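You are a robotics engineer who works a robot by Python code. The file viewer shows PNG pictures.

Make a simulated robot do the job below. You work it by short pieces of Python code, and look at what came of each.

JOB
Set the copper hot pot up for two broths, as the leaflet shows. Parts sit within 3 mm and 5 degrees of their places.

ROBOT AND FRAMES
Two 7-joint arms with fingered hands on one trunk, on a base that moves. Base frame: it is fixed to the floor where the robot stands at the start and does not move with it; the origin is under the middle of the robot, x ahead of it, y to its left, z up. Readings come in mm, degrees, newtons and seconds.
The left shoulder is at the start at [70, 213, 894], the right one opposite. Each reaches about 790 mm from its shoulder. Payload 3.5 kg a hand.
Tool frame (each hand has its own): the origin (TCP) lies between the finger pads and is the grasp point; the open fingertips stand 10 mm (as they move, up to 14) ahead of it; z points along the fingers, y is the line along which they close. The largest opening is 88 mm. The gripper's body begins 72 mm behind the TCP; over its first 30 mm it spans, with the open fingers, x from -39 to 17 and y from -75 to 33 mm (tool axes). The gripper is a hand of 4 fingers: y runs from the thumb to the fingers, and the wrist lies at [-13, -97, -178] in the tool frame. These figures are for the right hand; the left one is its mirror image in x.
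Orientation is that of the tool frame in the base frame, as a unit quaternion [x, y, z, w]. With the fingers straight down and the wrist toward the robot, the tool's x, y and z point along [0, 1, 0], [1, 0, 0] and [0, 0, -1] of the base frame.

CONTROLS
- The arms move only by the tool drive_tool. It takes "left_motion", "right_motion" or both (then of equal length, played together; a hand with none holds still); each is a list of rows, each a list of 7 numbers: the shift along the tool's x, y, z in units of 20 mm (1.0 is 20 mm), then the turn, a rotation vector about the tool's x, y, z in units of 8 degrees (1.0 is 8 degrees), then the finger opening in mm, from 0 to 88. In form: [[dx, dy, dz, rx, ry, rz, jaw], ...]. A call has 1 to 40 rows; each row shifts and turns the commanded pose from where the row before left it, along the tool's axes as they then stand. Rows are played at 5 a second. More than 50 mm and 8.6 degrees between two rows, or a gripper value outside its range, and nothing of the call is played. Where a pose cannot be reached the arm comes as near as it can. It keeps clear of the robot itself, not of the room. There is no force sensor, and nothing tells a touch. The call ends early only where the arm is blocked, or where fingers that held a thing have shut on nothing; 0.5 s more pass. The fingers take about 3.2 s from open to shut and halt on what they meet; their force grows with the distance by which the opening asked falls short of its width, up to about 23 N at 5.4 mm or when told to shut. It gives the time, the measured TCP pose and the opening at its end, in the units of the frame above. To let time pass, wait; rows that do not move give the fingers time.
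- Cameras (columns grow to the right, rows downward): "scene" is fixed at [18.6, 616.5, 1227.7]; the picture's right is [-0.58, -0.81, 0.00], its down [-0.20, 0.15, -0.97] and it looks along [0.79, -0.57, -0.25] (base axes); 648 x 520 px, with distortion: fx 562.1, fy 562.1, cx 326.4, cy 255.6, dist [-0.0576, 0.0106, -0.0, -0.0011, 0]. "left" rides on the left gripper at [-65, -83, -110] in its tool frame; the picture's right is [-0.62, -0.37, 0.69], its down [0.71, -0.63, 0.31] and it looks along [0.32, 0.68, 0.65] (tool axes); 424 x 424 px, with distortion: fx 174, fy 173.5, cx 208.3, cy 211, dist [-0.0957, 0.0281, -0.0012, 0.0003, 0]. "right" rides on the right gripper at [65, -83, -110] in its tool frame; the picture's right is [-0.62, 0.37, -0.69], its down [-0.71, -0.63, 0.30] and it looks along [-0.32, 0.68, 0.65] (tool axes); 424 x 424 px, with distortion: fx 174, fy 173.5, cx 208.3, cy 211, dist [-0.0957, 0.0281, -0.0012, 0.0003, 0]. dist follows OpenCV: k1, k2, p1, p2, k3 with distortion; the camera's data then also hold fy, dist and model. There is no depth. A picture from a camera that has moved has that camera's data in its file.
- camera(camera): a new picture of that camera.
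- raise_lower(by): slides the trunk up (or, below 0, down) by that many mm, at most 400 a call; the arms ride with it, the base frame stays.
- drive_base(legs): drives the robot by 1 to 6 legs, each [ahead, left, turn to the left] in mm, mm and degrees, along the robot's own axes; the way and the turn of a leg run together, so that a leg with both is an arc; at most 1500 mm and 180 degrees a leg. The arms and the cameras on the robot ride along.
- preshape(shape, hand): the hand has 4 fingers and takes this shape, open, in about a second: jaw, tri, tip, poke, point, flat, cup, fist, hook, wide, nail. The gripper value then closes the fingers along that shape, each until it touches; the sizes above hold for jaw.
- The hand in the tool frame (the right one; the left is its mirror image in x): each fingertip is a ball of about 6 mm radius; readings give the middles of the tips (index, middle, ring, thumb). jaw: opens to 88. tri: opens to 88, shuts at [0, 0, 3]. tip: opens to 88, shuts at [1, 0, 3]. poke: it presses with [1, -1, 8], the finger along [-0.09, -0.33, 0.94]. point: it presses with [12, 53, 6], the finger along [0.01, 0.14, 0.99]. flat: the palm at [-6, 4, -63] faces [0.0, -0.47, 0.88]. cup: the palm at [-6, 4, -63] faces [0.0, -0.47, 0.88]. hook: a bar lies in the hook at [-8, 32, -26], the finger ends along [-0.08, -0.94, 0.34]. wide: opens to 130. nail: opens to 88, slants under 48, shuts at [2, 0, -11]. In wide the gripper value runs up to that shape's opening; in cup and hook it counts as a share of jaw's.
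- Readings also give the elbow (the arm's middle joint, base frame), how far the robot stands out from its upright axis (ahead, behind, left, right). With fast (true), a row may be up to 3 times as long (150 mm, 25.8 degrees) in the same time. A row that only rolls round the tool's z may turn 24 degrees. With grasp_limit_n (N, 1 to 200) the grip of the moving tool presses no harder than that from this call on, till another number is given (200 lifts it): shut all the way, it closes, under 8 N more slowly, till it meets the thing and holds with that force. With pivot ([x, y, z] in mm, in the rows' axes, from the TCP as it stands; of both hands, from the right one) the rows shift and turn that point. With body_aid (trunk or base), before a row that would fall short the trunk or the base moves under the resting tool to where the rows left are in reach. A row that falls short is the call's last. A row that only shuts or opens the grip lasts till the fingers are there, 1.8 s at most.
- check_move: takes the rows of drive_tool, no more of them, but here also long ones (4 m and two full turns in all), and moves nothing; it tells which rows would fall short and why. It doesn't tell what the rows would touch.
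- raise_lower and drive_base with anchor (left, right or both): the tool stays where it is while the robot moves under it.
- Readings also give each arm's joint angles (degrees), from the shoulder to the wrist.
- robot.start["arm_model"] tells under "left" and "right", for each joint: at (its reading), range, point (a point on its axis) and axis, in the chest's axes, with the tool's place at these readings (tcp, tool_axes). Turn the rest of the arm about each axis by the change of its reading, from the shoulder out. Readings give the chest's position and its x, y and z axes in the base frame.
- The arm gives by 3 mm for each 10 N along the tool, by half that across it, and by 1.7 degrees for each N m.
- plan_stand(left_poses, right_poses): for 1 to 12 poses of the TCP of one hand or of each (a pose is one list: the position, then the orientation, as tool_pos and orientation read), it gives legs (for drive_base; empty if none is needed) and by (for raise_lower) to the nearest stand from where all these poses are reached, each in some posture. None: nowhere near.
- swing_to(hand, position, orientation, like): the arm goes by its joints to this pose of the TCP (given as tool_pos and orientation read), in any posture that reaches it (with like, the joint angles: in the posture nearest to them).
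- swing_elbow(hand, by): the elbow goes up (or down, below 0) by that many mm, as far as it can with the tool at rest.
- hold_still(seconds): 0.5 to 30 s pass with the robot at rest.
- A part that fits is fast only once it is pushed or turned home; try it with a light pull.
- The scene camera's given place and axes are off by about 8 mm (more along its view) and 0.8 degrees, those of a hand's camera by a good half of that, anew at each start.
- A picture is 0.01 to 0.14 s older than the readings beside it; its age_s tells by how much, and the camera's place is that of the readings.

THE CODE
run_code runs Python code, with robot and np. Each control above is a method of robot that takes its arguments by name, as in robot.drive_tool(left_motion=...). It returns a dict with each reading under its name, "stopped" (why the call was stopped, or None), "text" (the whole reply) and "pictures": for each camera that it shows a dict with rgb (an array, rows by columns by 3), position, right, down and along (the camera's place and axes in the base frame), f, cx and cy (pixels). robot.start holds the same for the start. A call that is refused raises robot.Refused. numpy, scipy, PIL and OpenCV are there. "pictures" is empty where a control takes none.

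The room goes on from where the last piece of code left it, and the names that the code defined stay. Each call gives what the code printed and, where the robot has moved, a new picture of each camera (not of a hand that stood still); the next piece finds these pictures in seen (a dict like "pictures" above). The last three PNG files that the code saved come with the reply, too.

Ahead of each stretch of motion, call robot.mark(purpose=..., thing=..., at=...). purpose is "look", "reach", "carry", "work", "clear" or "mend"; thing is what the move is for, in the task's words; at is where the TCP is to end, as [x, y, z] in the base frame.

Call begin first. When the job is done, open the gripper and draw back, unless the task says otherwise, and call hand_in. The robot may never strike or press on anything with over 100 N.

Request:
begin()

```text
The code runs in /workdir/runs/start0.
time_s: 0.0
left_tool_pos: [558.4, 69.4, 1121.9]
left_orientation: [0.707, 0.708, -0.001, -0.002]
left_gripper_width: 87.3
left_shape: jaw
left_fingertips: [[-4.5, 48.2, 1.9], [9.6, 50.1, 2.8], [22.5, 50.2, 0.4], [0.0, -49.8, 1.2]]
left_joint angles: [154.4, -12.8, 9.2, 35.2, 15.6, -81.1, 0.1]
left_elbow: [216.8, 145.1, 1139.2]
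right_tool_pos: [419.0, -374.7, 1083.7]
right_orientation: [0.707, 0.707, 0.0, -0.001]
right_gripper_width: 87.5
right_shape: jaw
right_fingertips: [[5.8, 48.9, 2.0], [-8.2, 50.0, 3.2], [-23.0, 50.5, -0.1], [0.0, -49.7, 1.1]]
right_joint angles: [169.8, 1.5, -59.4, 67.2, -81.3, -50.9, 29.4]
right_elbow: [138.1, -245.1, 1182.1]
trunk travel left (down, up): [-457.0, 383.0]
robot x, y, heading: [-0.6, -3.0, -0.4]
stands out: [622.0, 265.0, 275.0, 471.0]
chest position: [2.3, -0.8, 894.3]
chest axes: [[1.0, 0.0, -0.0025], [0.0, 1.0, 0.0011], [0.0025, -0.0011, 1.0]]
at 0 s; pictures: scene, right, left
```

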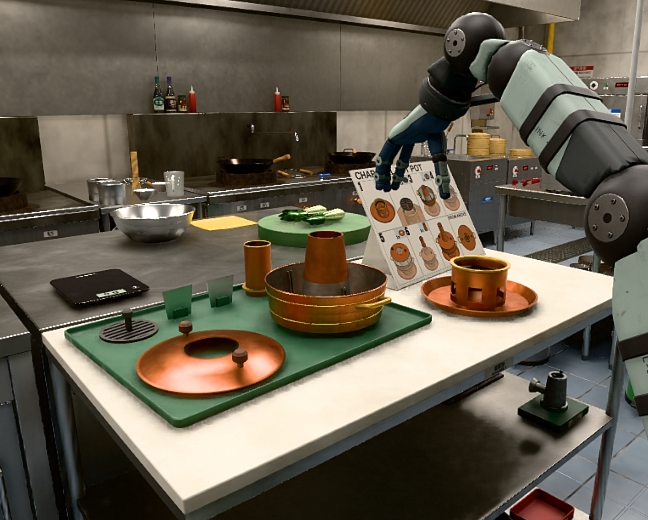

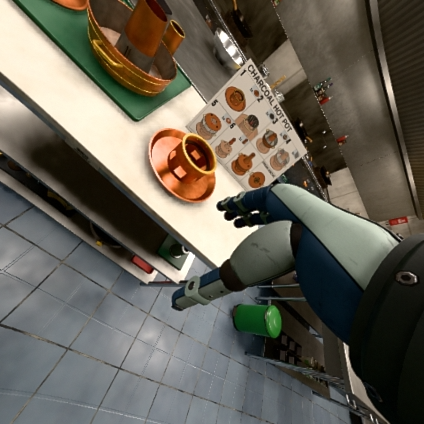

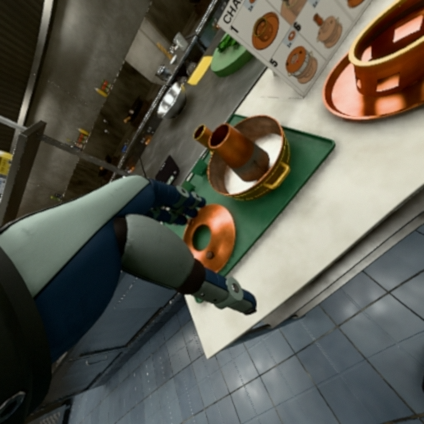

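```python
from PIL import Image
import cv2, json
P=robot.start['pictures']
for k,v in P.items():
    print(k,{a:(b if a!='rgb' else b.shape) for a,b in v.items()})
print({k:v for k,v in robot.start.items() if k not in('pictures',)})
def crop(p,box,s,name):
    im=Image.fromarray(p['rgb'] if isinstance(p,dict) else p).crop(box)
    im=im.resize((int(im.width*s),int(im.height*s)),Image.LANCZOS); im.save(name)
crop(P['scene'],(335,150,505,300),7,'a.png')
crop(P['right'],(180,50,320,200),7,'b.png')
crop(P['scene'],(50,210,450,440),3.5,'c.png')
```

```text
scene {'position': array([  18.6,  616.5, 1227.7]), 'right': array([-0.5848, -0.8112,  0.    ]), 'down': array([-0.2018,  0.1455, -0.9686]), 'along': array([ 0.7857, -0.5664, -0.2487]), 'f': 562.1, 'cx': 326.4, 'cy': 255.6, 'fy': 562.1, 'dist': array([-0.0576,  0.0106, -0.    , -0.0011,  0.    ]), 'model': 'radial', 'age_s': 0.039, 'rgb': (520, 648, 3)}
right {'position': array([ 335.9, -310.8, 1193.8]), 'right': array([ 0.3693, -0.621 ,  0.6914]), 'down': array([-0.6301, -0.7142, -0.3049]), 'along': array([ 0.683 , -0.3231, -0.655 ]), 'f': 174.0, 'cx': 208.3, 'cy': 211.0, 'fy': 173.5, 'dist': array([-0.0957,  0.0281, -0.0012,  0.0003,  0.    ]), 'model': 'radial', 'age_s': 0.053, 'rgb': (424, 424, 3)}
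left {'position': array([ 474.5,    4.2, 1231.5]), 'right': array([-0.3687, -0.62  , -0.6926]), 'down': array([-0.6313,  0.7139, -0.3031]), 'along': array([ 0.6824,  0.3255, -0.6546]), 'f': 174.0, 'cx': 208.3, 'cy': 211.0, 'fy': 173.5, 'dist': array([-0.0957,  0.0281, -0.0012,  0.0003,  0.    ]), 'model': 'radial', 'age_s': 0.028, 'rgb': (424, 424, 3)}
{'stopped': None, 'text': 'time_s: 0.0\nleft_tool_pos: [558.4, 69.4, 1121.9]\nleft_orientation: [0.707, 0.708, -0.001, -0.002]\nleft_gripper_width: 87.3\nleft_shape: jaw\nleft_fingertips: [[-4.5, 48.2, 1.9], [9.6, 50.1, 2.8], [22.5, 50.2, 0.4], [0.0, -49.8, 1.2]]\nleft_joint angles: [154.4, -12.8, 9.2, 35.2, 15.6, -81.1, 0.1]\nleft_elbow: [216.8, 145.1, 1139.2]\nright_tool_pos: [419.0, -374.7, 1083.7]\nright_orientation: [0.707, 0.707, 0.0, -0.001]\nright_gripper_width: 87.5\nright_shape: jaw\nright_fingertips: [[5.8, 48.9, 2.0], [-8.2, 50.0, 3.2], [-23.0, 50.5, -0.1], [0.0, -49.7, 1.1]]\nright_joint angles: [169.8, 1.5, -59.4, 67.2, -81.3, -50.9, 29.4]\nright_elbow: [138.1, -245.1, 1182.1]\ntrunk travel left (down, up): [-457.0, 383.0]\nrobot x, y, heading: [-0.6, -3.0, -0.4]\nstands out: [622.0, 265.0, 275.0, 471.0]\nchest position: [2.3, -0.8, 894.3]\nchest axes: [[1.0, 0.0, -0.0025], [0.0, 1.0, 0.0011], [0.0025, -0.0011, 1.0]]', 'time_s': 0.0, 'left_tool_pos': [558.4, 69.4, 1121.9], 'left_orientation': [0.707, 0.708, -0.001, -0.002], 'left_gripper_width': 87.3, 'left_shape': 'jaw', 'left_fingertips': [[-4.5, 48.2, 1.9], [9.6, 50.1, 2.8], [22.5, 50.2, 0.4], [0.0, -49.8, 1.2]], 'left_joint angles': [154.4, -12.8, 9.2, 35.2, 15.6, -81.1, 0.1], 'left_elbow': [216.8, 145.1, 1139.2], 'right_tool_pos': [419.0, -374.7, 1083.7], 'right_orientation': [0.707, 0.707, 0.0, -0.001], 'right_gripper_width': 87.5, 'right_shape': 'jaw',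 'right_fingertips': [[5.8, 48.9, 2.0], [-8.2, 50.0, 3.2], [-23.0, 50.5, -0.1], [0.0, -49.7, 1.1]], 'right_joint angles': [169.8, 1.5, -59.4, 67.2, -81.3, -50.9, 29.4], 'right_elbow': [138.1, -245.1, 1182.1], 'trunk travel left (down, up)': [-457.0, 383.0], 'robot x, y, heading': [-0.6, -3.0, -0.4], 'stands out': [622.0, 265.0, 275.0, 471.0], 'chest position': [2.3, -0.8, 894.3], 'chest axes': [[1.0, 0.0, -0.0025], [0.0, 1.0, 0.0011], [0.0025, -0.0011, 1.0]], 'arm_model': {'left': {'at': [154.38, -12.78, 9.17, 35.18, 15.61, -81.11, 0.09], 'range': [[-66.0, 170.0], [-23.0, 147.0], [-147.0, 147.0], [2.0, 144.0], [-84.0, 84.0], [-115.0, 115.0], [-172.0, 172.0]], 'point': [[67.8, 146.3, 0.2], [67.8, 213.8, 0.1], [104.9, 194.3, 78.1], [216.9, 144.3, 246.8], [391.0, 84.5, 373.5], [454.6, 84.5, 407.8], [487.9, 84.4, 364.0]], 'axis': [[0.0, -1.0, 0.0011], [-0.9028, 0.0005, 0.4301], [-0.4195, 0.2203, -0.8806], [0.2377, 0.9629, 0.1276], [-0.4744, 0.0005, 0.8803], [-0.0009, -1.0, 0.0], [-0.6049, 0.0006, 0.7963]], 'slides': [False, False, False, False, False, False, False], 'tcp': [552.2, 71.7, 230.4], 'tool_axes': [[-0.0003, 1.0, -0.0009], [1.0, 0.0003, 0.0038], [0.0038, -0.0009, -1.0]]}, 'right': {'at': [169.82, 1.5, -59.4, 67.16, -81.29, -50.92, 29.42], 'range': [[-66.0, 170.0], [-23.0, 147.0], [-147.0, 147.0], [2.0, 144.0], [-84.0, 84.0], [-115.0, 115.0], [-172.0, 172.0]], 'point': [[67.8, -144.5, 0.5], [67.8, -211.9, 0.6], [83.2, -214.2, 87.7], [133.5, -244.3, 287.9], [249.1, -413.2, 377.5], [315.6, -385.6, 370.8], [348.9, -385.7, 327.0]], 'axis': [[0.0, -1.0, 0.0011], [0.9847, -0.0002, -0.1742], [0.1742, -0.0252, 0.9844], [0.8499, 0.5086, -0.1374], [0.0325, -0.3108, -0.9499], [0.3911, -0.8707, 0.2983], [0.605, -0.001, -0.7962]], 'slides': [False, False, False, False, False, False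, False], 'tcp': [413.2, -373.2, 193.3], 'tool_axes': [[0.0, 1.0, -0.0012], [1.0, 0.0, 0.004], [0.004, -0.0012, -1.0]]}}}
at 0 s; pictures: a.png, b.png, c.png
```

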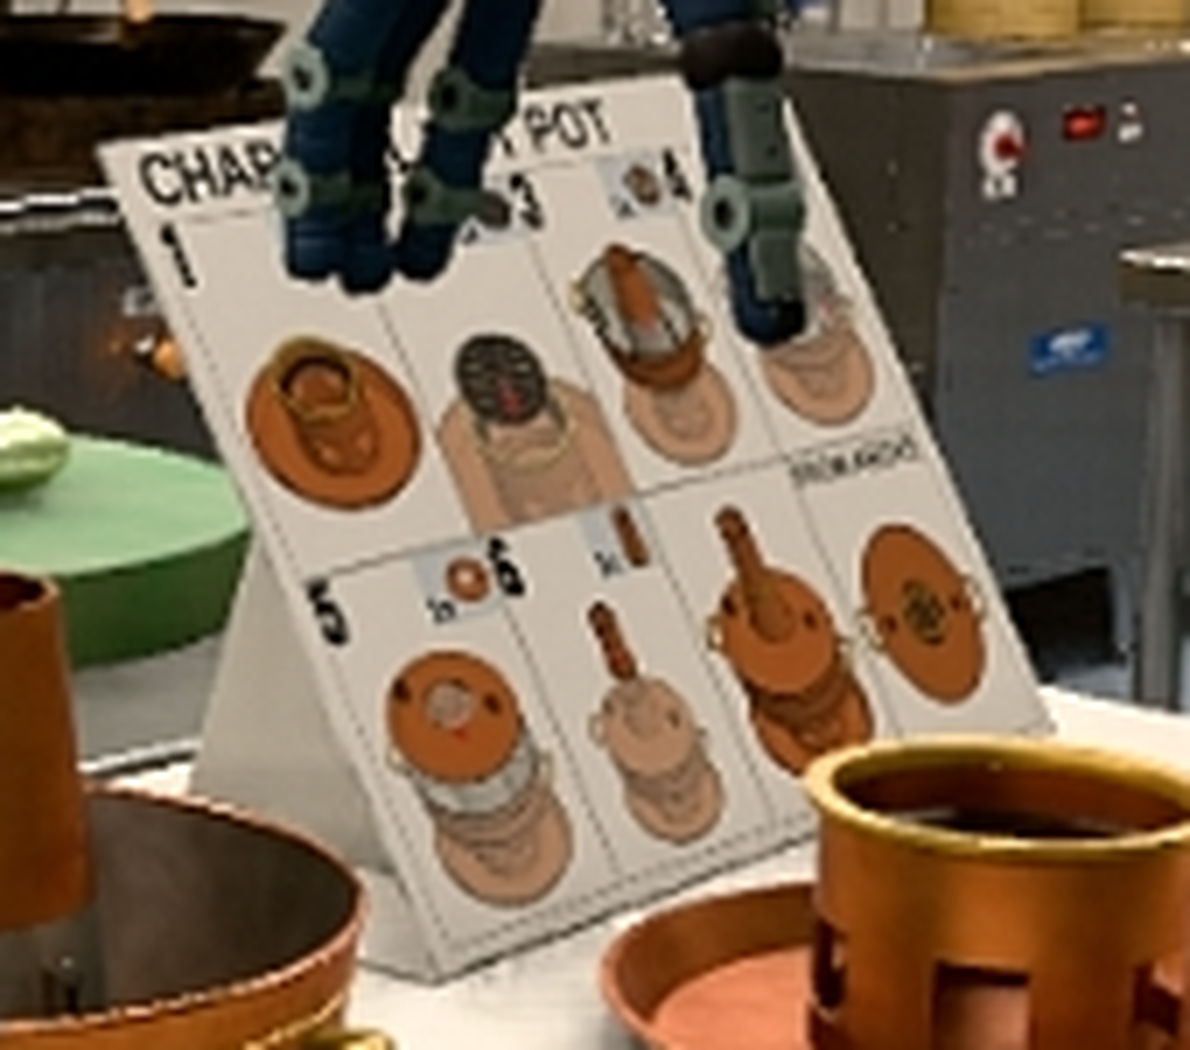

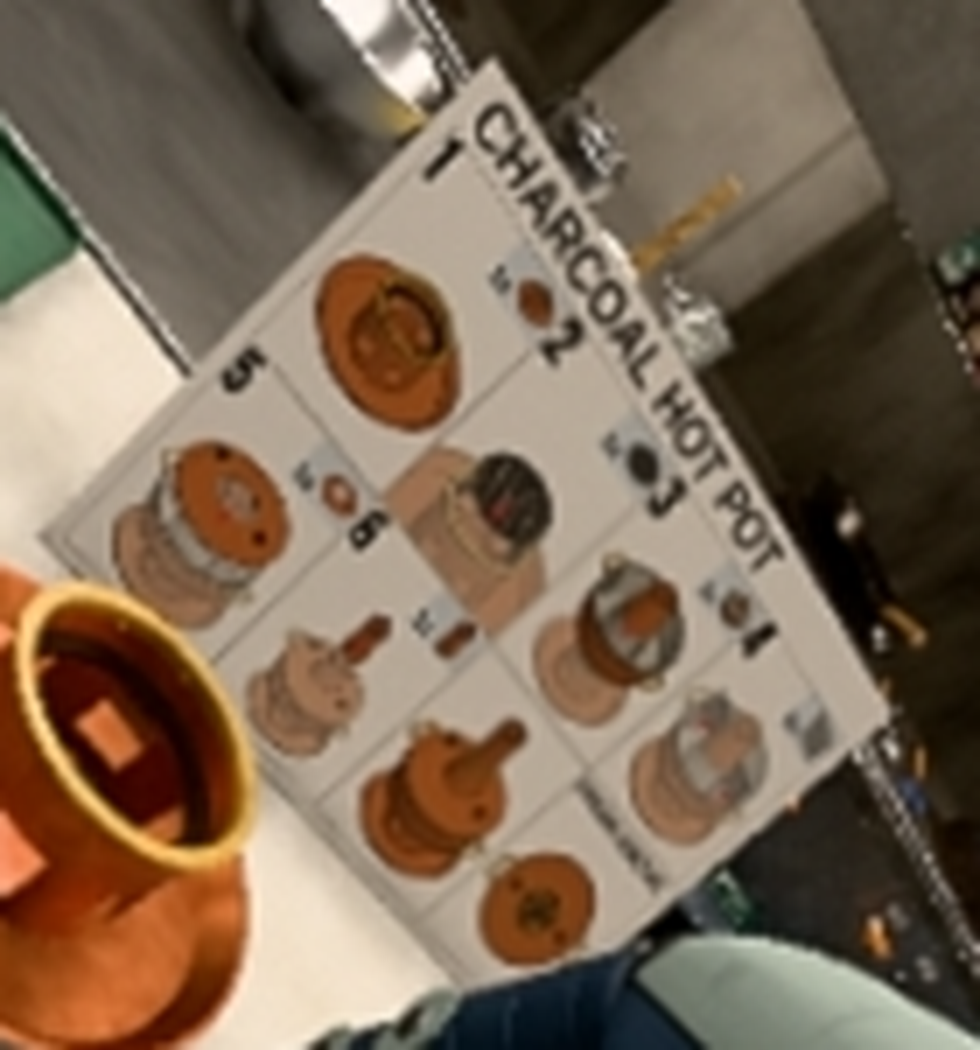

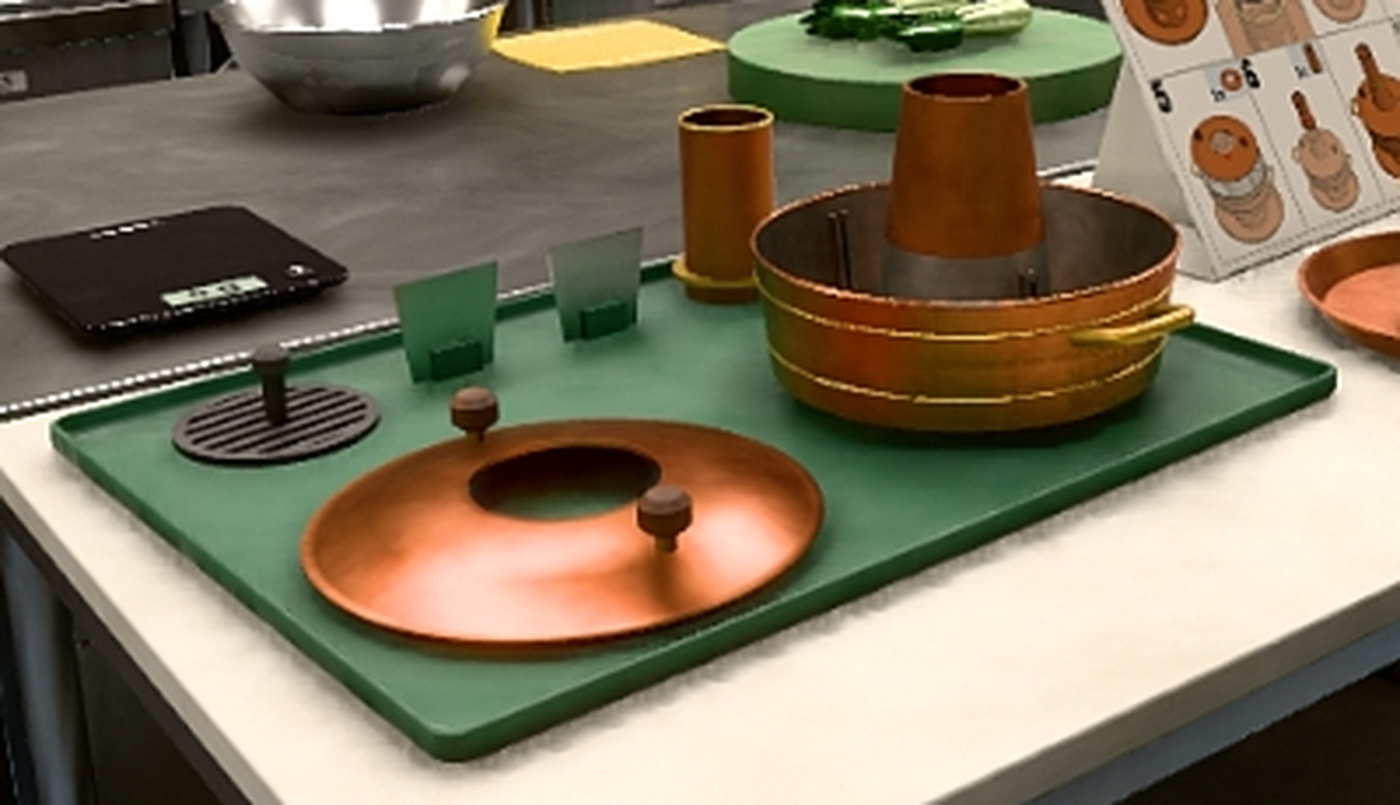

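```python
from scipy.spatial.transform import Rotation as Rot
from scipy.optimize import least_squares
def K_(c): return np.array([[c['f'],0,c['cx']],[0,c['fy'],c['cy']],[0,0,1.]])
def Rc(c):
    M=np.array([c['right'],c['down'],c['along']],float)
    U,_,V=np.linalg.svd(M); return U@V
def proj(c,X):
    X=np.atleast_2d(np.array(X,float)); Y=(X-c['position'])@Rc(c).T
    x=Y[:,0]/Y[:,2]; y=Y[:,1]/Y[:,2]; k1,k2,p1,p2,k3=c['dist']; r2=x*x+y*y
    s=1+k1*r2+k2*r2**2+k3*r2**3
    xd=x*s+2*p1*x*y+p2*(r2+2*x*x); yd=y*s+p1*(r2+2*y*y)+2*p2*x*y
    return np.c_[c['f']*xd+c['cx'],c['fy']*yd+c['cy']]
def ray(c,uv):
    uv=np.array(uv,float).reshape(-1,1,2)
    n=cv2.undistortPointsIter(uv,K_(c),np.array(c['dist'],float),None,None,(cv2.TERM_CRITERIA_COUNT|cv2.TERM_CRITERIA_EPS,100,1e-9)).reshape(-1,2)
    d=np.c_[n,np.ones(len(n))]@Rc(c); return d/np.linalg.norm(d,axis=1)[:,None]
def onz(c,uv,z):
    d=ray(c,uv); t=(z-c['position'][2])/d[:,2]; return c['position']+d*t[:,None]
def tri(obs):
    A=np.zeros((3,3));b=np.zeros(3)
    for c,uv in obs:
        d=ray(c,uv)[0]; M=np.eye(3)-np.outer(d,d); A+=M;b+=M@c['position']
    X=np.linalg.solve(A,b); return X,[np.round(proj(c,X)[0]-uv,1) for c,uv in obs]
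np.set_printoptions(precision=2,suppress=True,linewidth=160)
def rect(img,pts,name,W=1400,H=1000):
    Hm=cv2.getPerspectiveTransform(np.float32(pts),np.float32([[0,0],[W,0],[W,H],[0,H]]))
    Image.fromarray(cv2.warpPerspective(img,Hm,(W,H),flags=cv2.INTER_LANCZOS4)).save(name)
f=lambda pts,o,s:[((x+.5)/s-.5+o[0],(y+.5)/s-.5+o[1]) for x,y in pts]
rect(P['scene']['rgb'],f([(97,146),(775,65),(1058,730),(438,982)],(335,150),7),'a.png')
rect(P['right']['rgb'],f([(493,58),(890,715),(500,1040),(38,540)],(180,50),7),'b.png')
crop(P['left'],(150,0,424,290),4,'c.png')
```

```text
at 0 s; pictures: a.png, b.png, c.png
```

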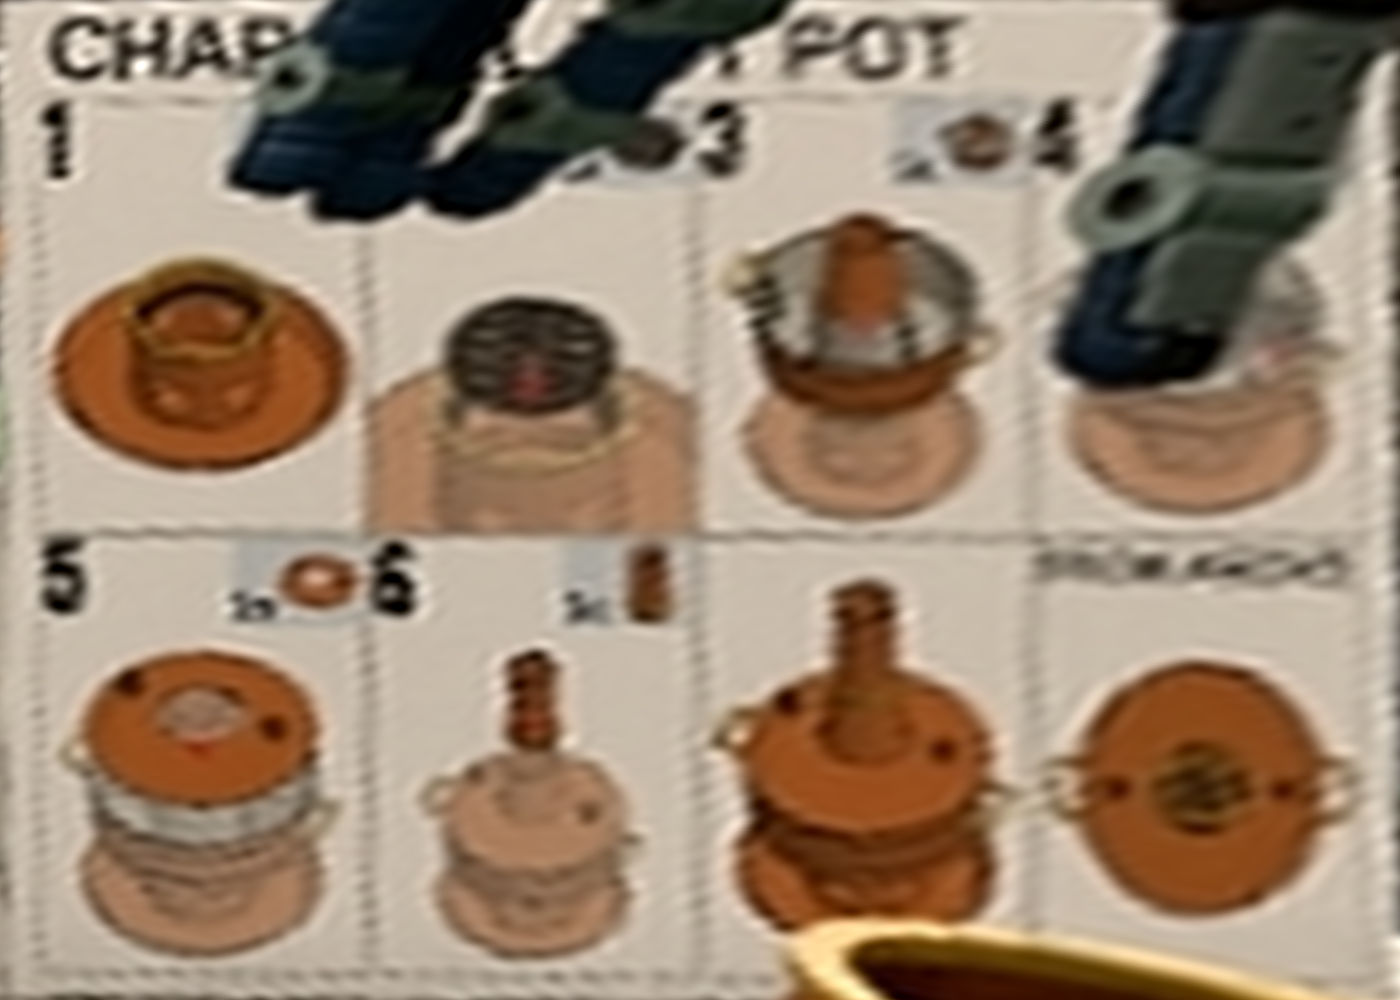

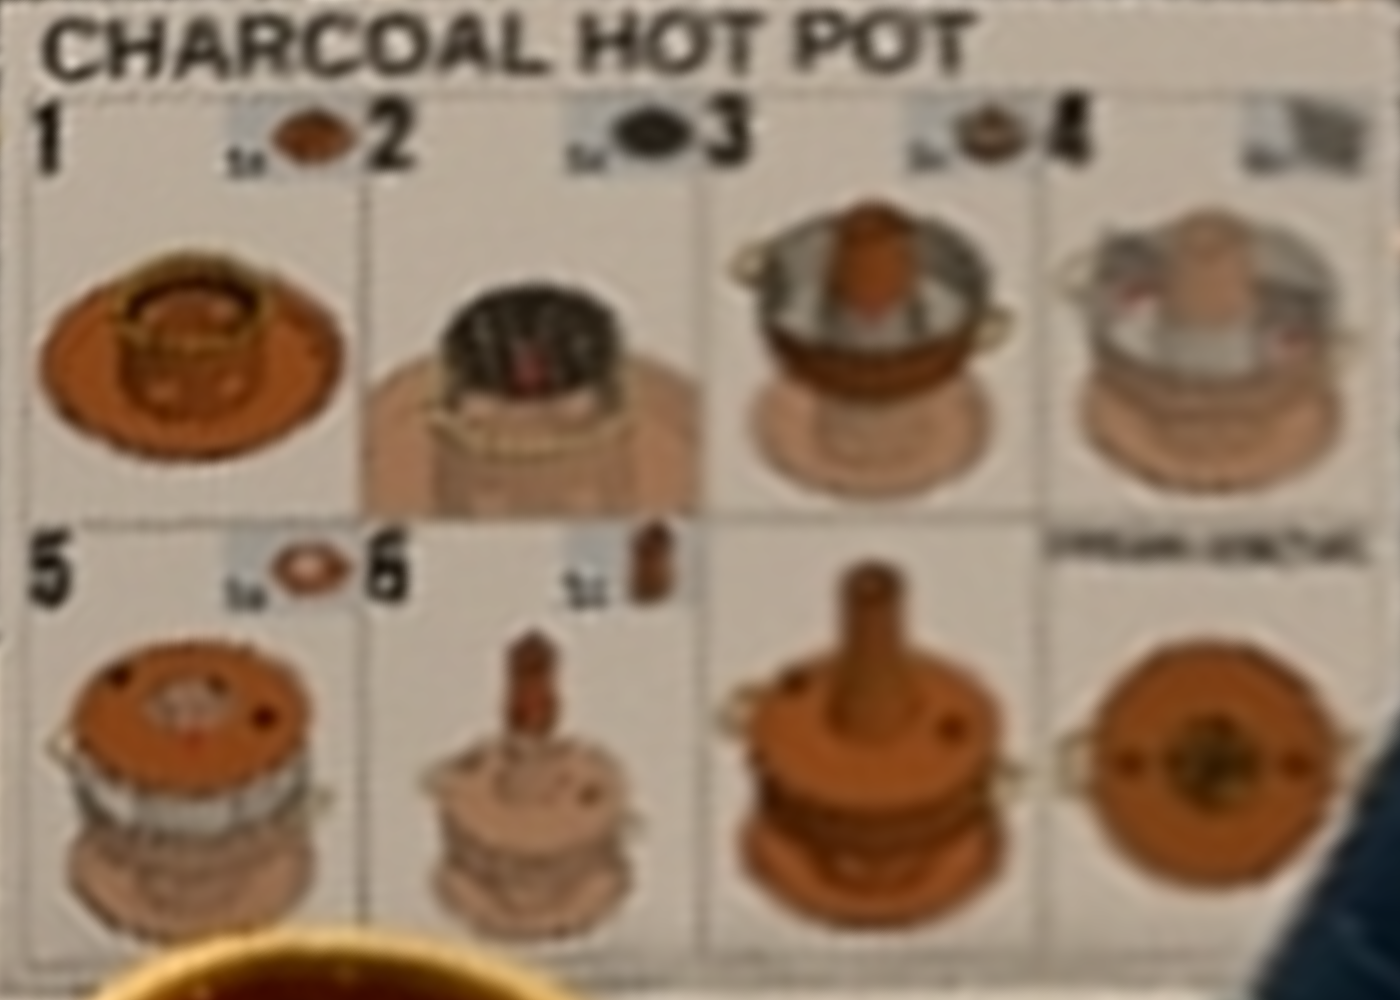

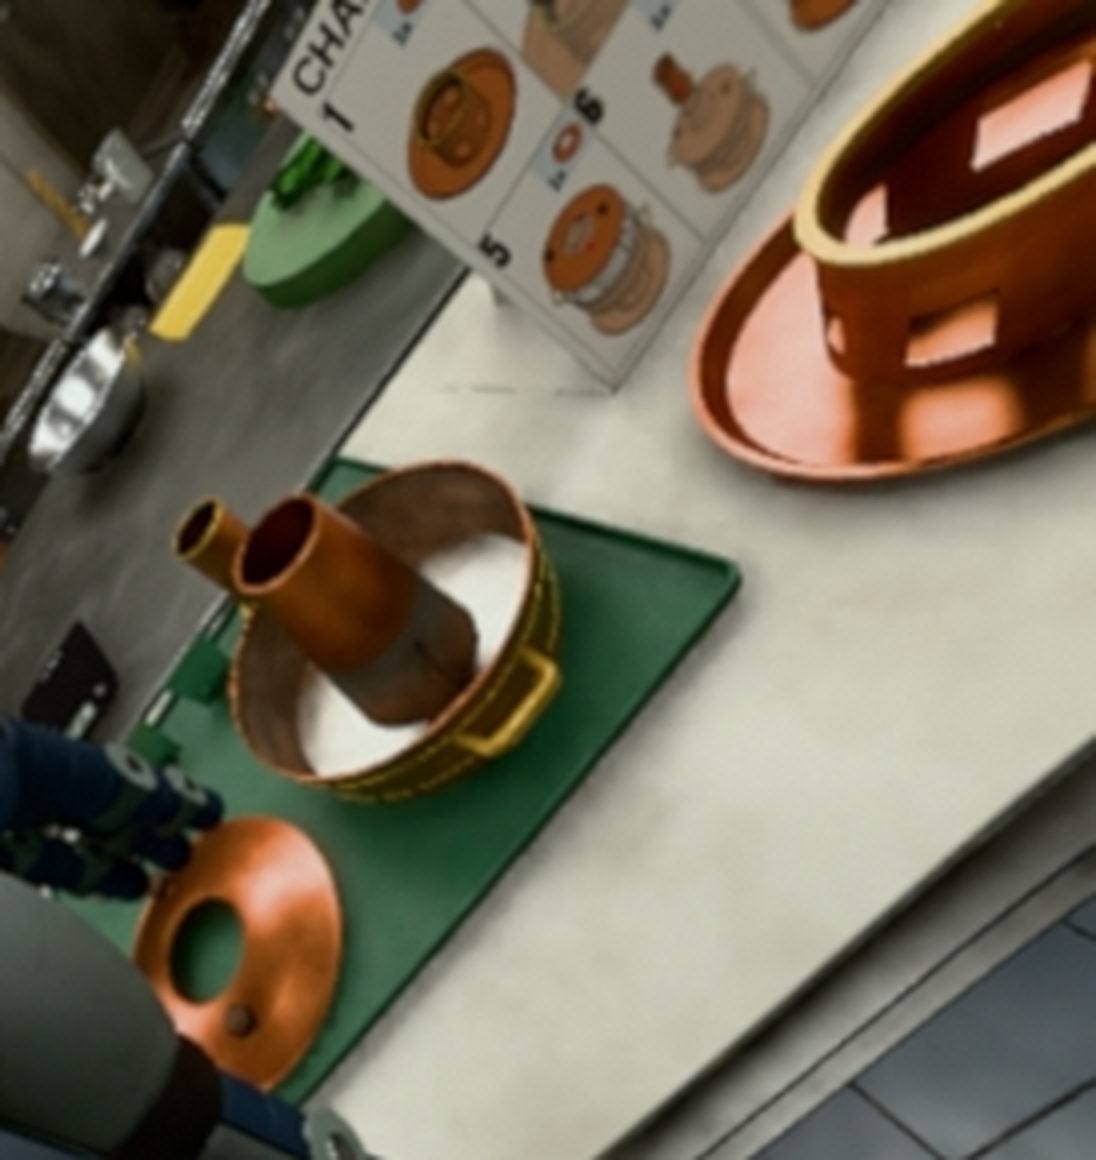

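```python
def snap(cam,n=6):
    ps=[robot.camera(camera=cam)['pictures'][cam] for i in range(n)]
    c=dict(ps[-1]); c['rgb']=np.mean([p['rgb'].astype(float) for p in ps],0).round().astype(np.uint8)
    c['sd']=np.std([p['rgb'].astype(float) for p in ps],0).mean()
    return c
S0=snap('scene');L0=snap('left');R0=snap('right')
print(S0['sd'],L0['sd'],R0['sd'],L0['position'],R0['position'],robot.camera(camera='scene')['text'])
from PIL import ImageDraw
def view(c,box,s,name,pts=None,curves=None,grid=10,gamma=1.0):
    a=c['rgb']
    if gamma!=1: a=(255*(a/255.)**gamma).astype(np.uint8)
    im=Image.fromarray(a).crop(box); im=im.resize((int(im.width*s),int(im.height*s)),Image.BICUBIC)
    d=ImageDraw.Draw(im)
    T=lambda u,v:((u-box[0]+.5)*s-.5,(v-box[1]+.5)*s-.5)
    if grid:
        for u in range((box[0]//grid+1)*grid,box[2],grid):
            x,_=T(u,0); d.line([(x,0),(x,8)],fill=(0,255,255)); d.text((x+2,8),str(u),fill=(0,255,255))
            for v in range((box[1]//grid+1)*grid,box[3],grid):
                x,y=T(u,v); d.point([(x,y),(x+1,y),(x,y+1),(x-1,y),(x,y-1)],fill=(0,255,255))
        for v in range((box[1]//grid+1)*grid,box[3],grid):
            _,y=T(0,v); d.line([(0,y),(8,y)],fill=(0,255,255)); d.text((10,y-5),str(v),fill=(0,255,255))
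    if pts is not None:
        for u,v in pts:
            x,y=T(u,v); d.line([(x-5,y),(x+5,y)],fill=(255,0,255)); d.line([(x,y-5),(x,y+5)],fill=(255,0,255))
    for cv in curves or []:
        for u,v in proj(c,cv):
            x,y=T(u,v); d.ellipse([x-1,y-1,x+1,y+1],fill=(0,128,255))
    im.save(name)
view(S0,(230,220,450,345),7,'a.png')
view(R0,(50,0,230,210),6,'b.png',gamma=.8)
view(L0,(180,70,350,230),7,'c.png',gamma=.8)
```

```text
0.6682638232841084 4.631101267667128 1.5451307420678098 [ 474.5    4.2 1231.5] [ 335.9 -310.8 1193.8] taken
at 0 s; pictures: a.png, b.png, c.png
```

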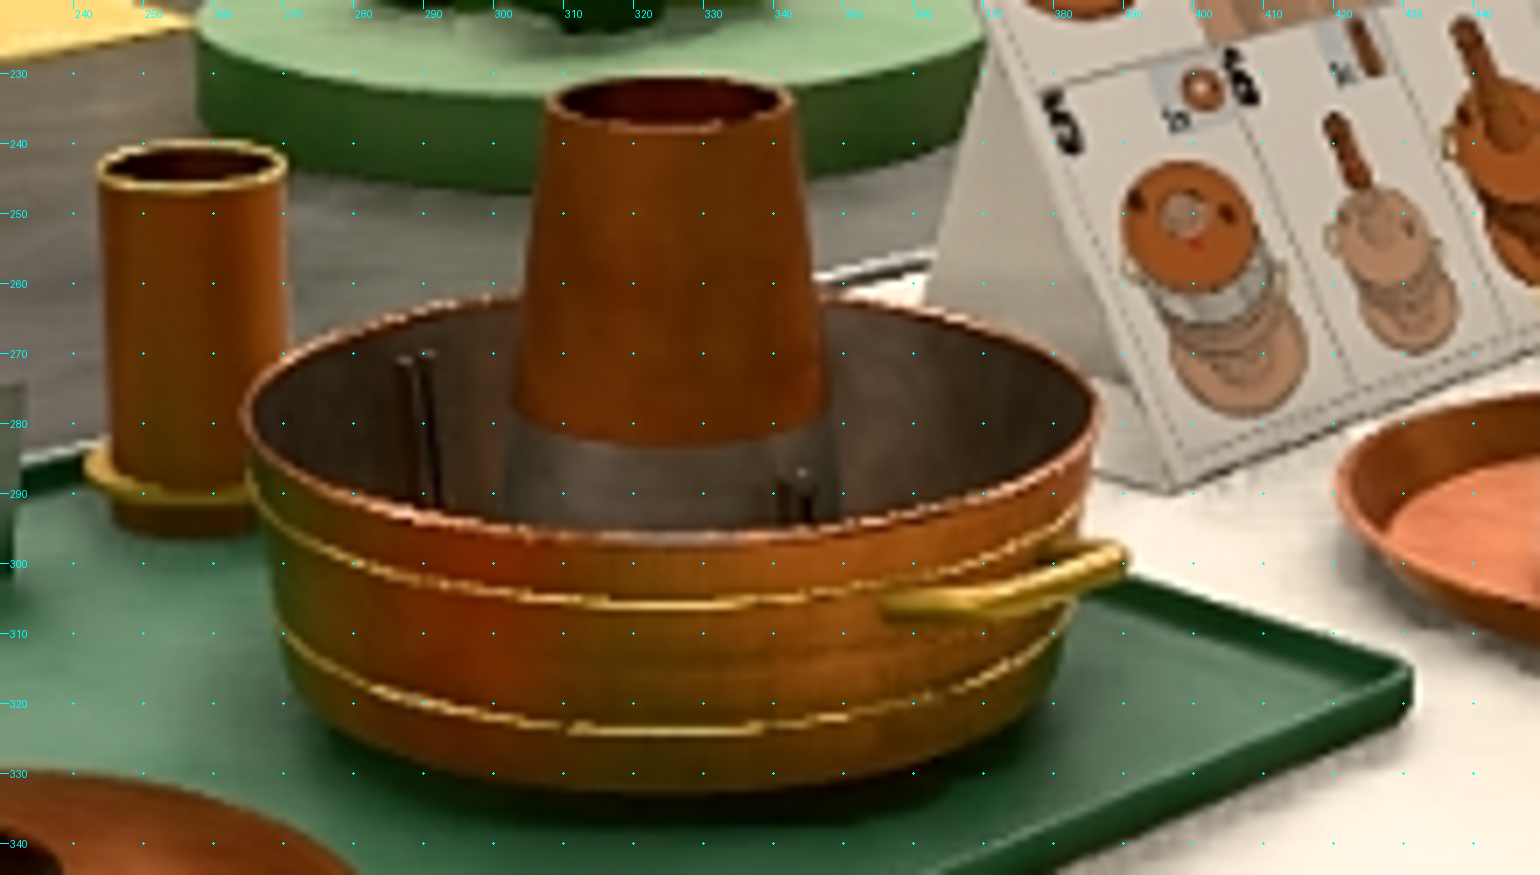

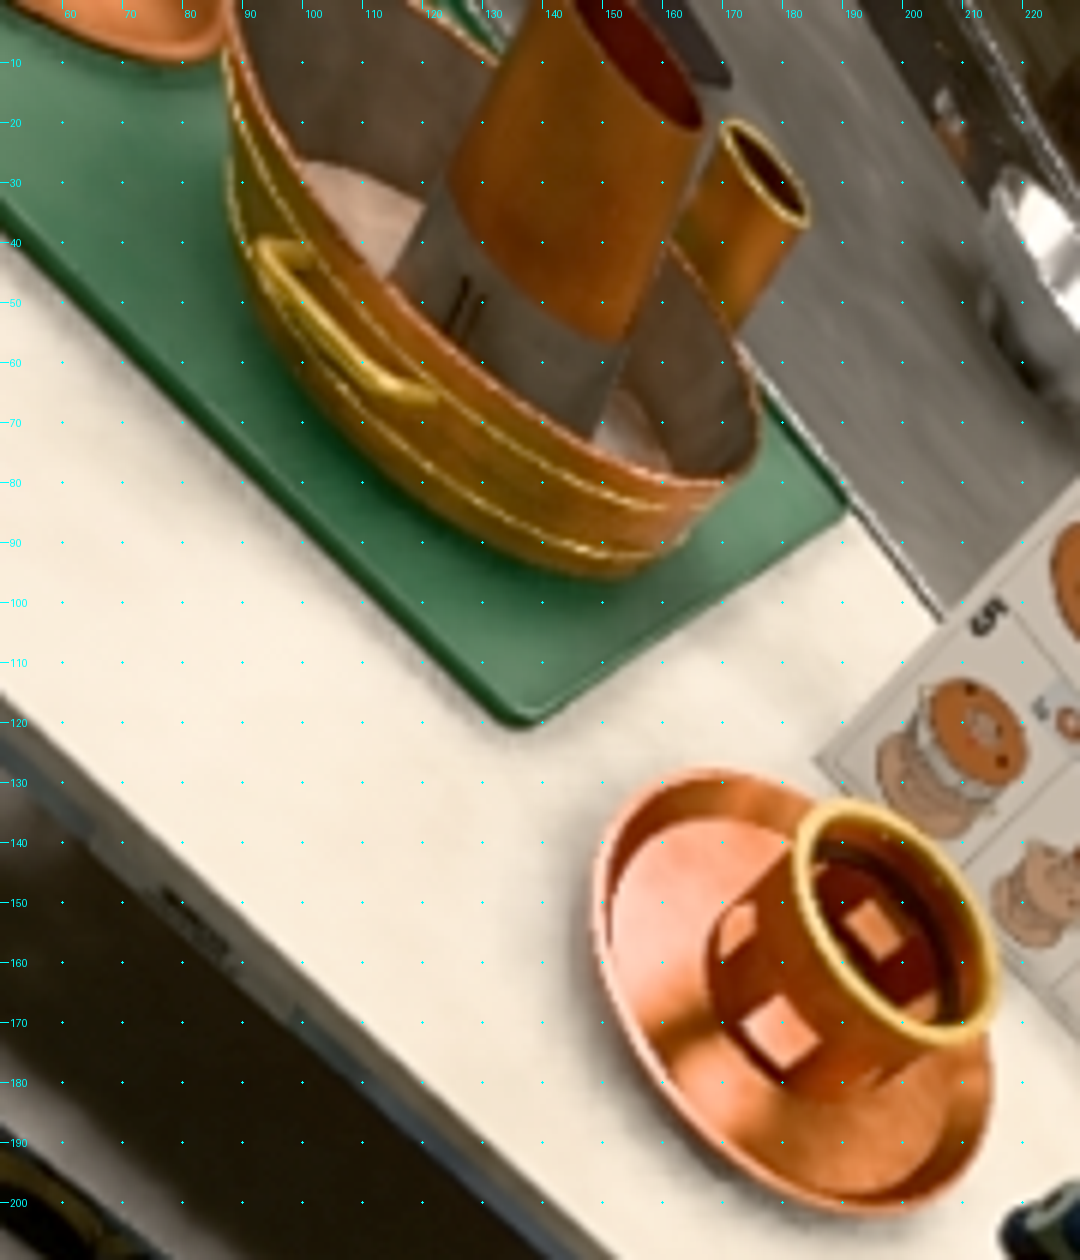

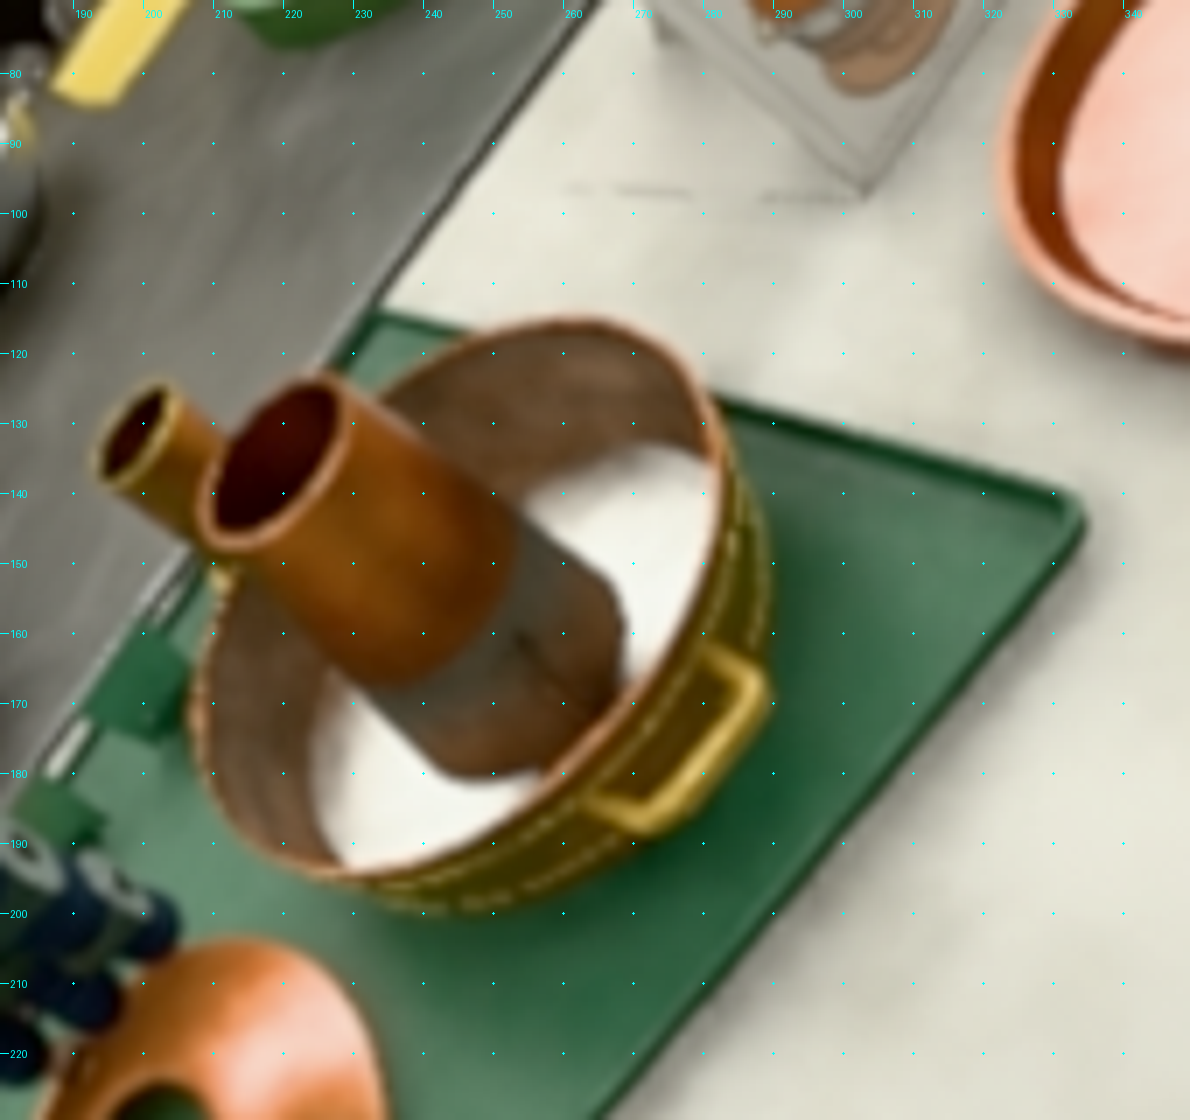

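```python
for n,o in {'leaf BL':[(S0,(397.2,289.6)),(R0,(185,126.4)),(L0,(303.2,97.4))],
 'leaf TL':[(S0,(348.4,170.4)),(R0,(250,57.8)),(L0,(217.5,22))],
 'tray':[(S0,(431,315.5)),(R0,(136.2,119.7)),(L0,(333.6,141.3))],
 'chim':[(S0,(325.3,234)),(L0,(218.9,135.2))],
 'ext':[(S0,(257,243.4)),(R0,(177.2,28.5)),(L0,(199.2,131.9))],
 'stand':[(S0,(480.5,263)),(R0,(199,153.2))],
 'knob':[(S0,(239.7,352.5)),(L0,(209.2,254.5))]}.items(): print(n,*tri(o))
view(S0,(85,265,295,405),7,'a.png',gamma=.8)
view(S0,(410,240,550,325),10,'b.png',gamma=.8)
view(L0,(160,150,260,290),8,'c.png',gamma=.8)
```

```text
leaf BL [ 914.28 -240.53  829.2 ] [array([3.9, 1.1]), array([0.5, 0.3]), array([-3.7,  1.5])]
leaf TL [1066.69 -214.11 1091.66] [array([3.7, 0.4]), array([0.8, 1.4]), array([-3.9,  4.4])]
tray [ 730.5  -159.01  838.63] [array([4.2, 1.7]), array([ 0.5, -0.4]), array([-3.9,  0.5])]
chim [881.6   -6.76 993.27] [array([1.6, 2.1]), array([-2. , -0.6])]
ext [1087.38   28.97  942.23] [array([2.3, 1.1]), array([0.7, 1.5]), array([-2.3,  1.1])]
stand [ 765.9  -334.19  908.97] [array([1. , 1.7]), array([ 1. , -1.2])]
knob [737.78 257.61 867.31] [array([2.1, 2.2]), array([-1.6, -0.4])]
at 0 s; pictures: a.png, b.png, c.png
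```

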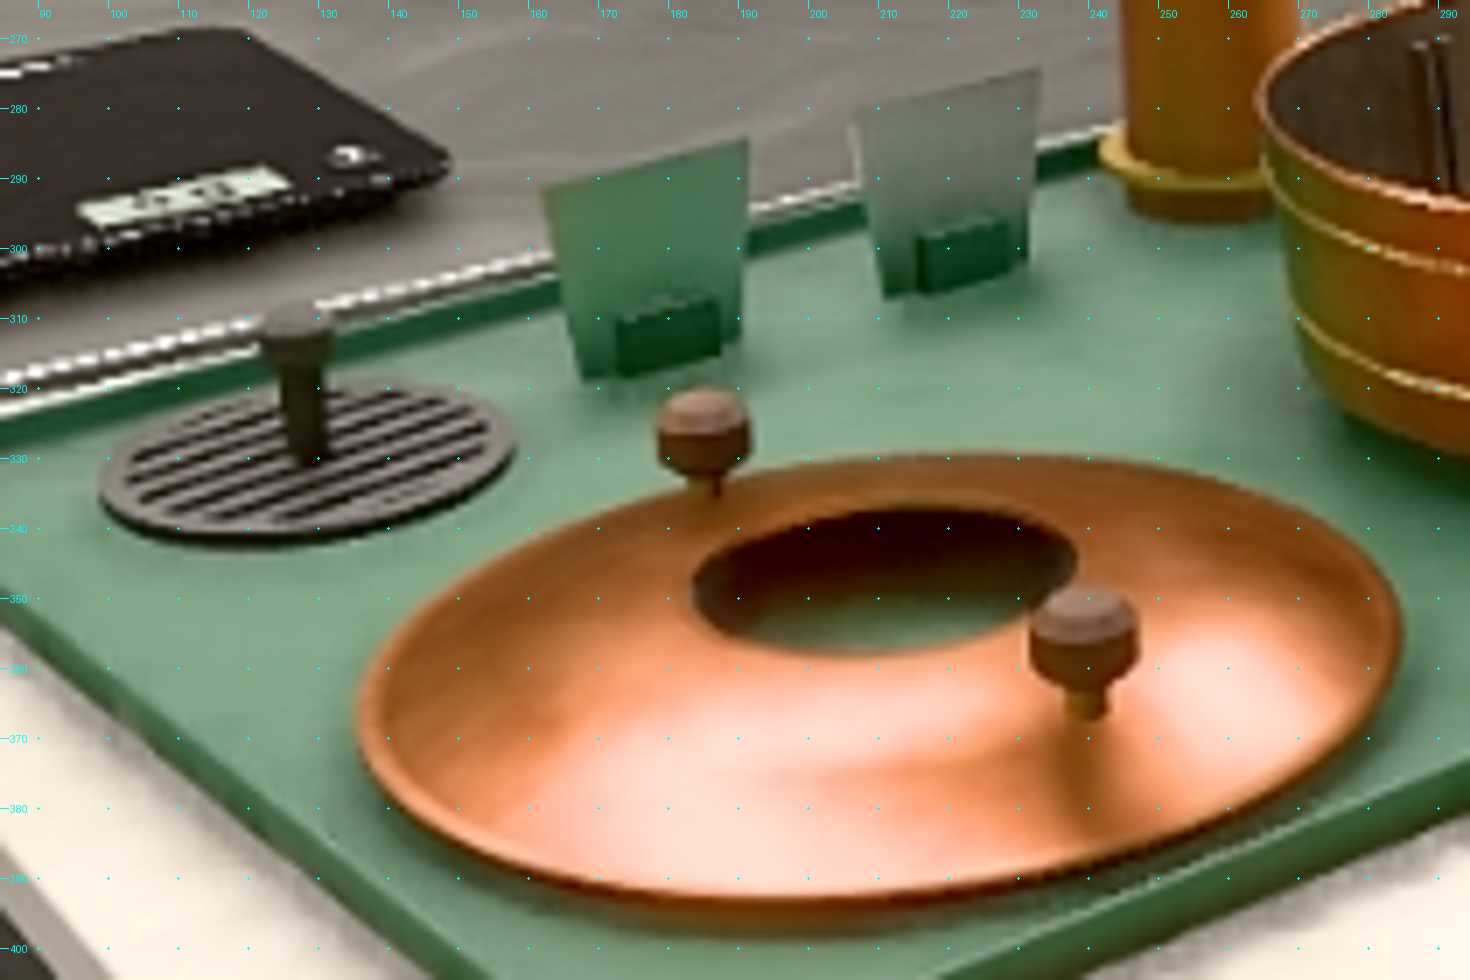

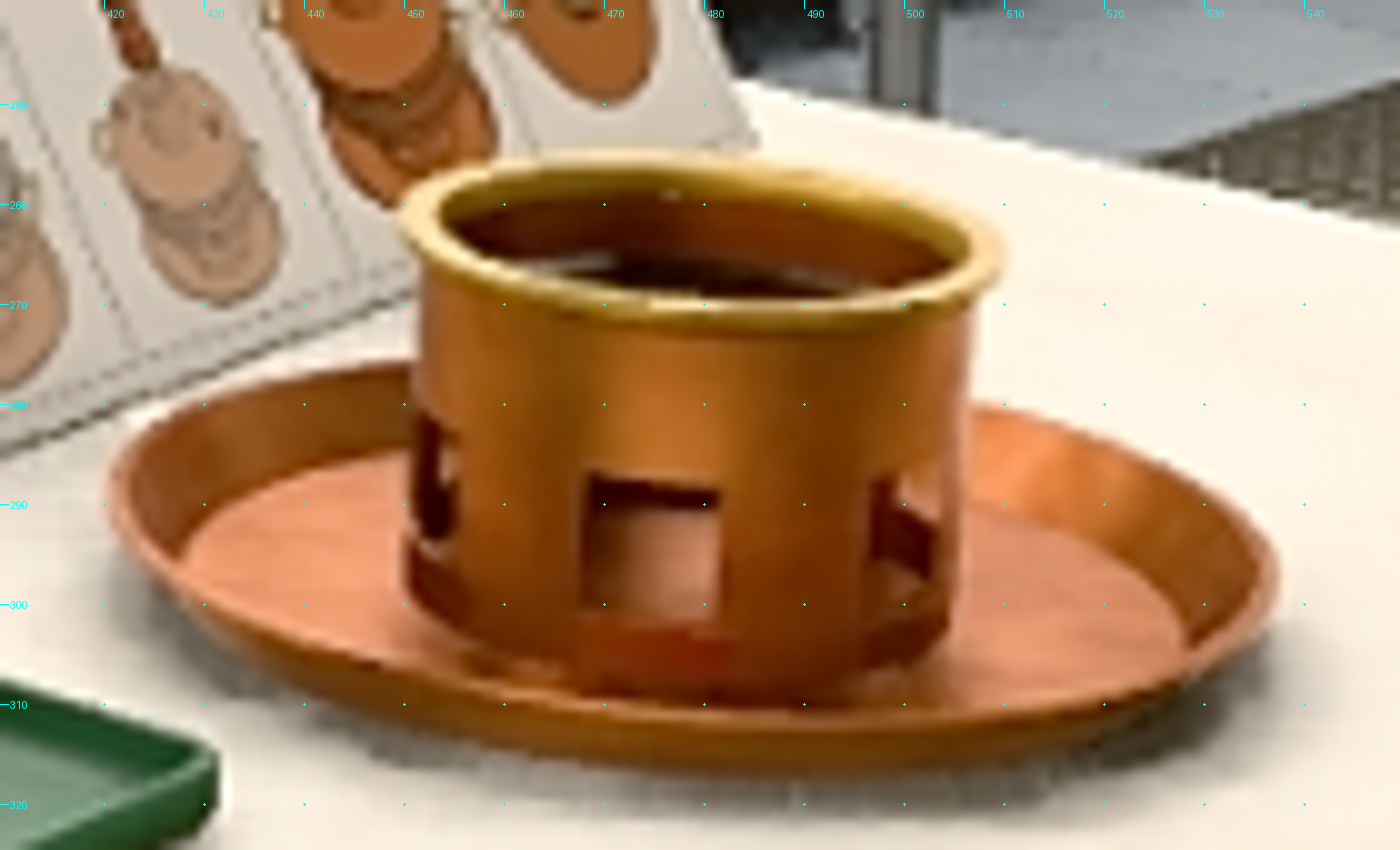

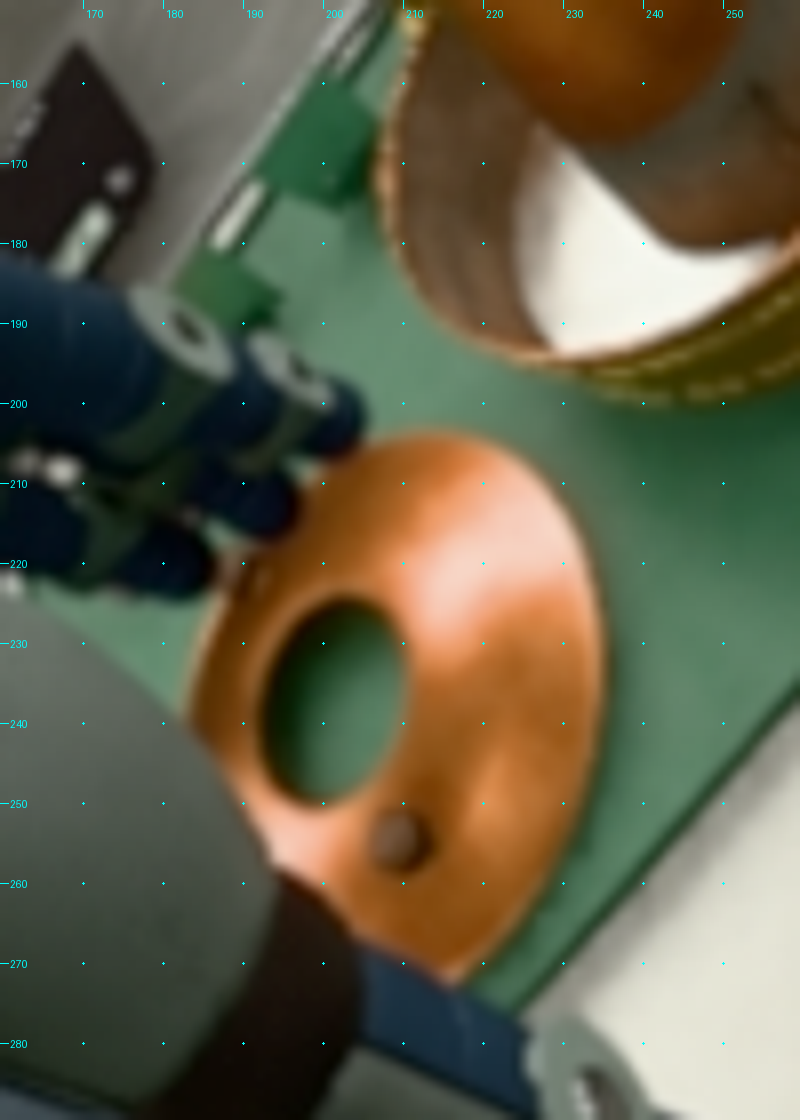

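```python
for z in (825,):
    print('table',onz(S0,[(184,503),(42,334),(610,298),(400,394)],z))
    print('tableL',onz(L0,[(207,358),(423,184),(300,290)],z))
    print('tableR',onz(R0,[(50,115),(150,209),(0,73)],z))
    print('parts',onz(S0,[(128.5,331),(167.7,319),(190.5,313),(211,307.5),(231.5,302),(210,361)],z+4))
view(S0,(360,90,470,210),9,'a.png',gamma=.6,pts=proj(S0,np.array(robot.start['left_tool_pos'])+Rot.from_quat(robot.start['left_orientation']).apply(robot.start['left_fingertips'])))
view(L0,(130,170,270,330),7,'b.png',gamma=.5,pts=proj(L0,np.array(robot.start['left_tool_pos'])+Rot.from_quat(robot.start['left_orientation']).apply(robot.start['left_fingertips'])))
view(R0,(160,170,300,330),7,'c.png',gamma=.5,pts=proj(R0,np.array(robot.start['right_tool_pos'])+Rot.from_quat(robot.start['right_orientation']).apply(robot.start['right_fingertips'])))
```

```text
table [[ 518.64  443.08  825.  ]
 [1122.07  481.14  825.  ]
 [ 604.92 -594.62  825.  ]
 [ 561.84   91.06  825.  ]]
tableL [[ 525.05  434.07  825.  ]
 [ 552.35 -161.5   825.  ]
 [ 535.87  115.85  825.  ]]
tableR [[ 558.11  -82.11  825.  ]
 [ 571.25 -354.31  825.  ]
 [ 549.65   -0.13  825.  ]]
parts [[1032.89  344.28  829.  ]
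 [1051.4   260.71  829.  ]
 [1057.62  210.02  829.  ]
 [1064.1   161.65  829.  ]
 [1070.92  110.61  829.  ]
 [ 822.54  273.9   829.  ]]
at 0 s; pictures: a.png, b.png, c.png
```

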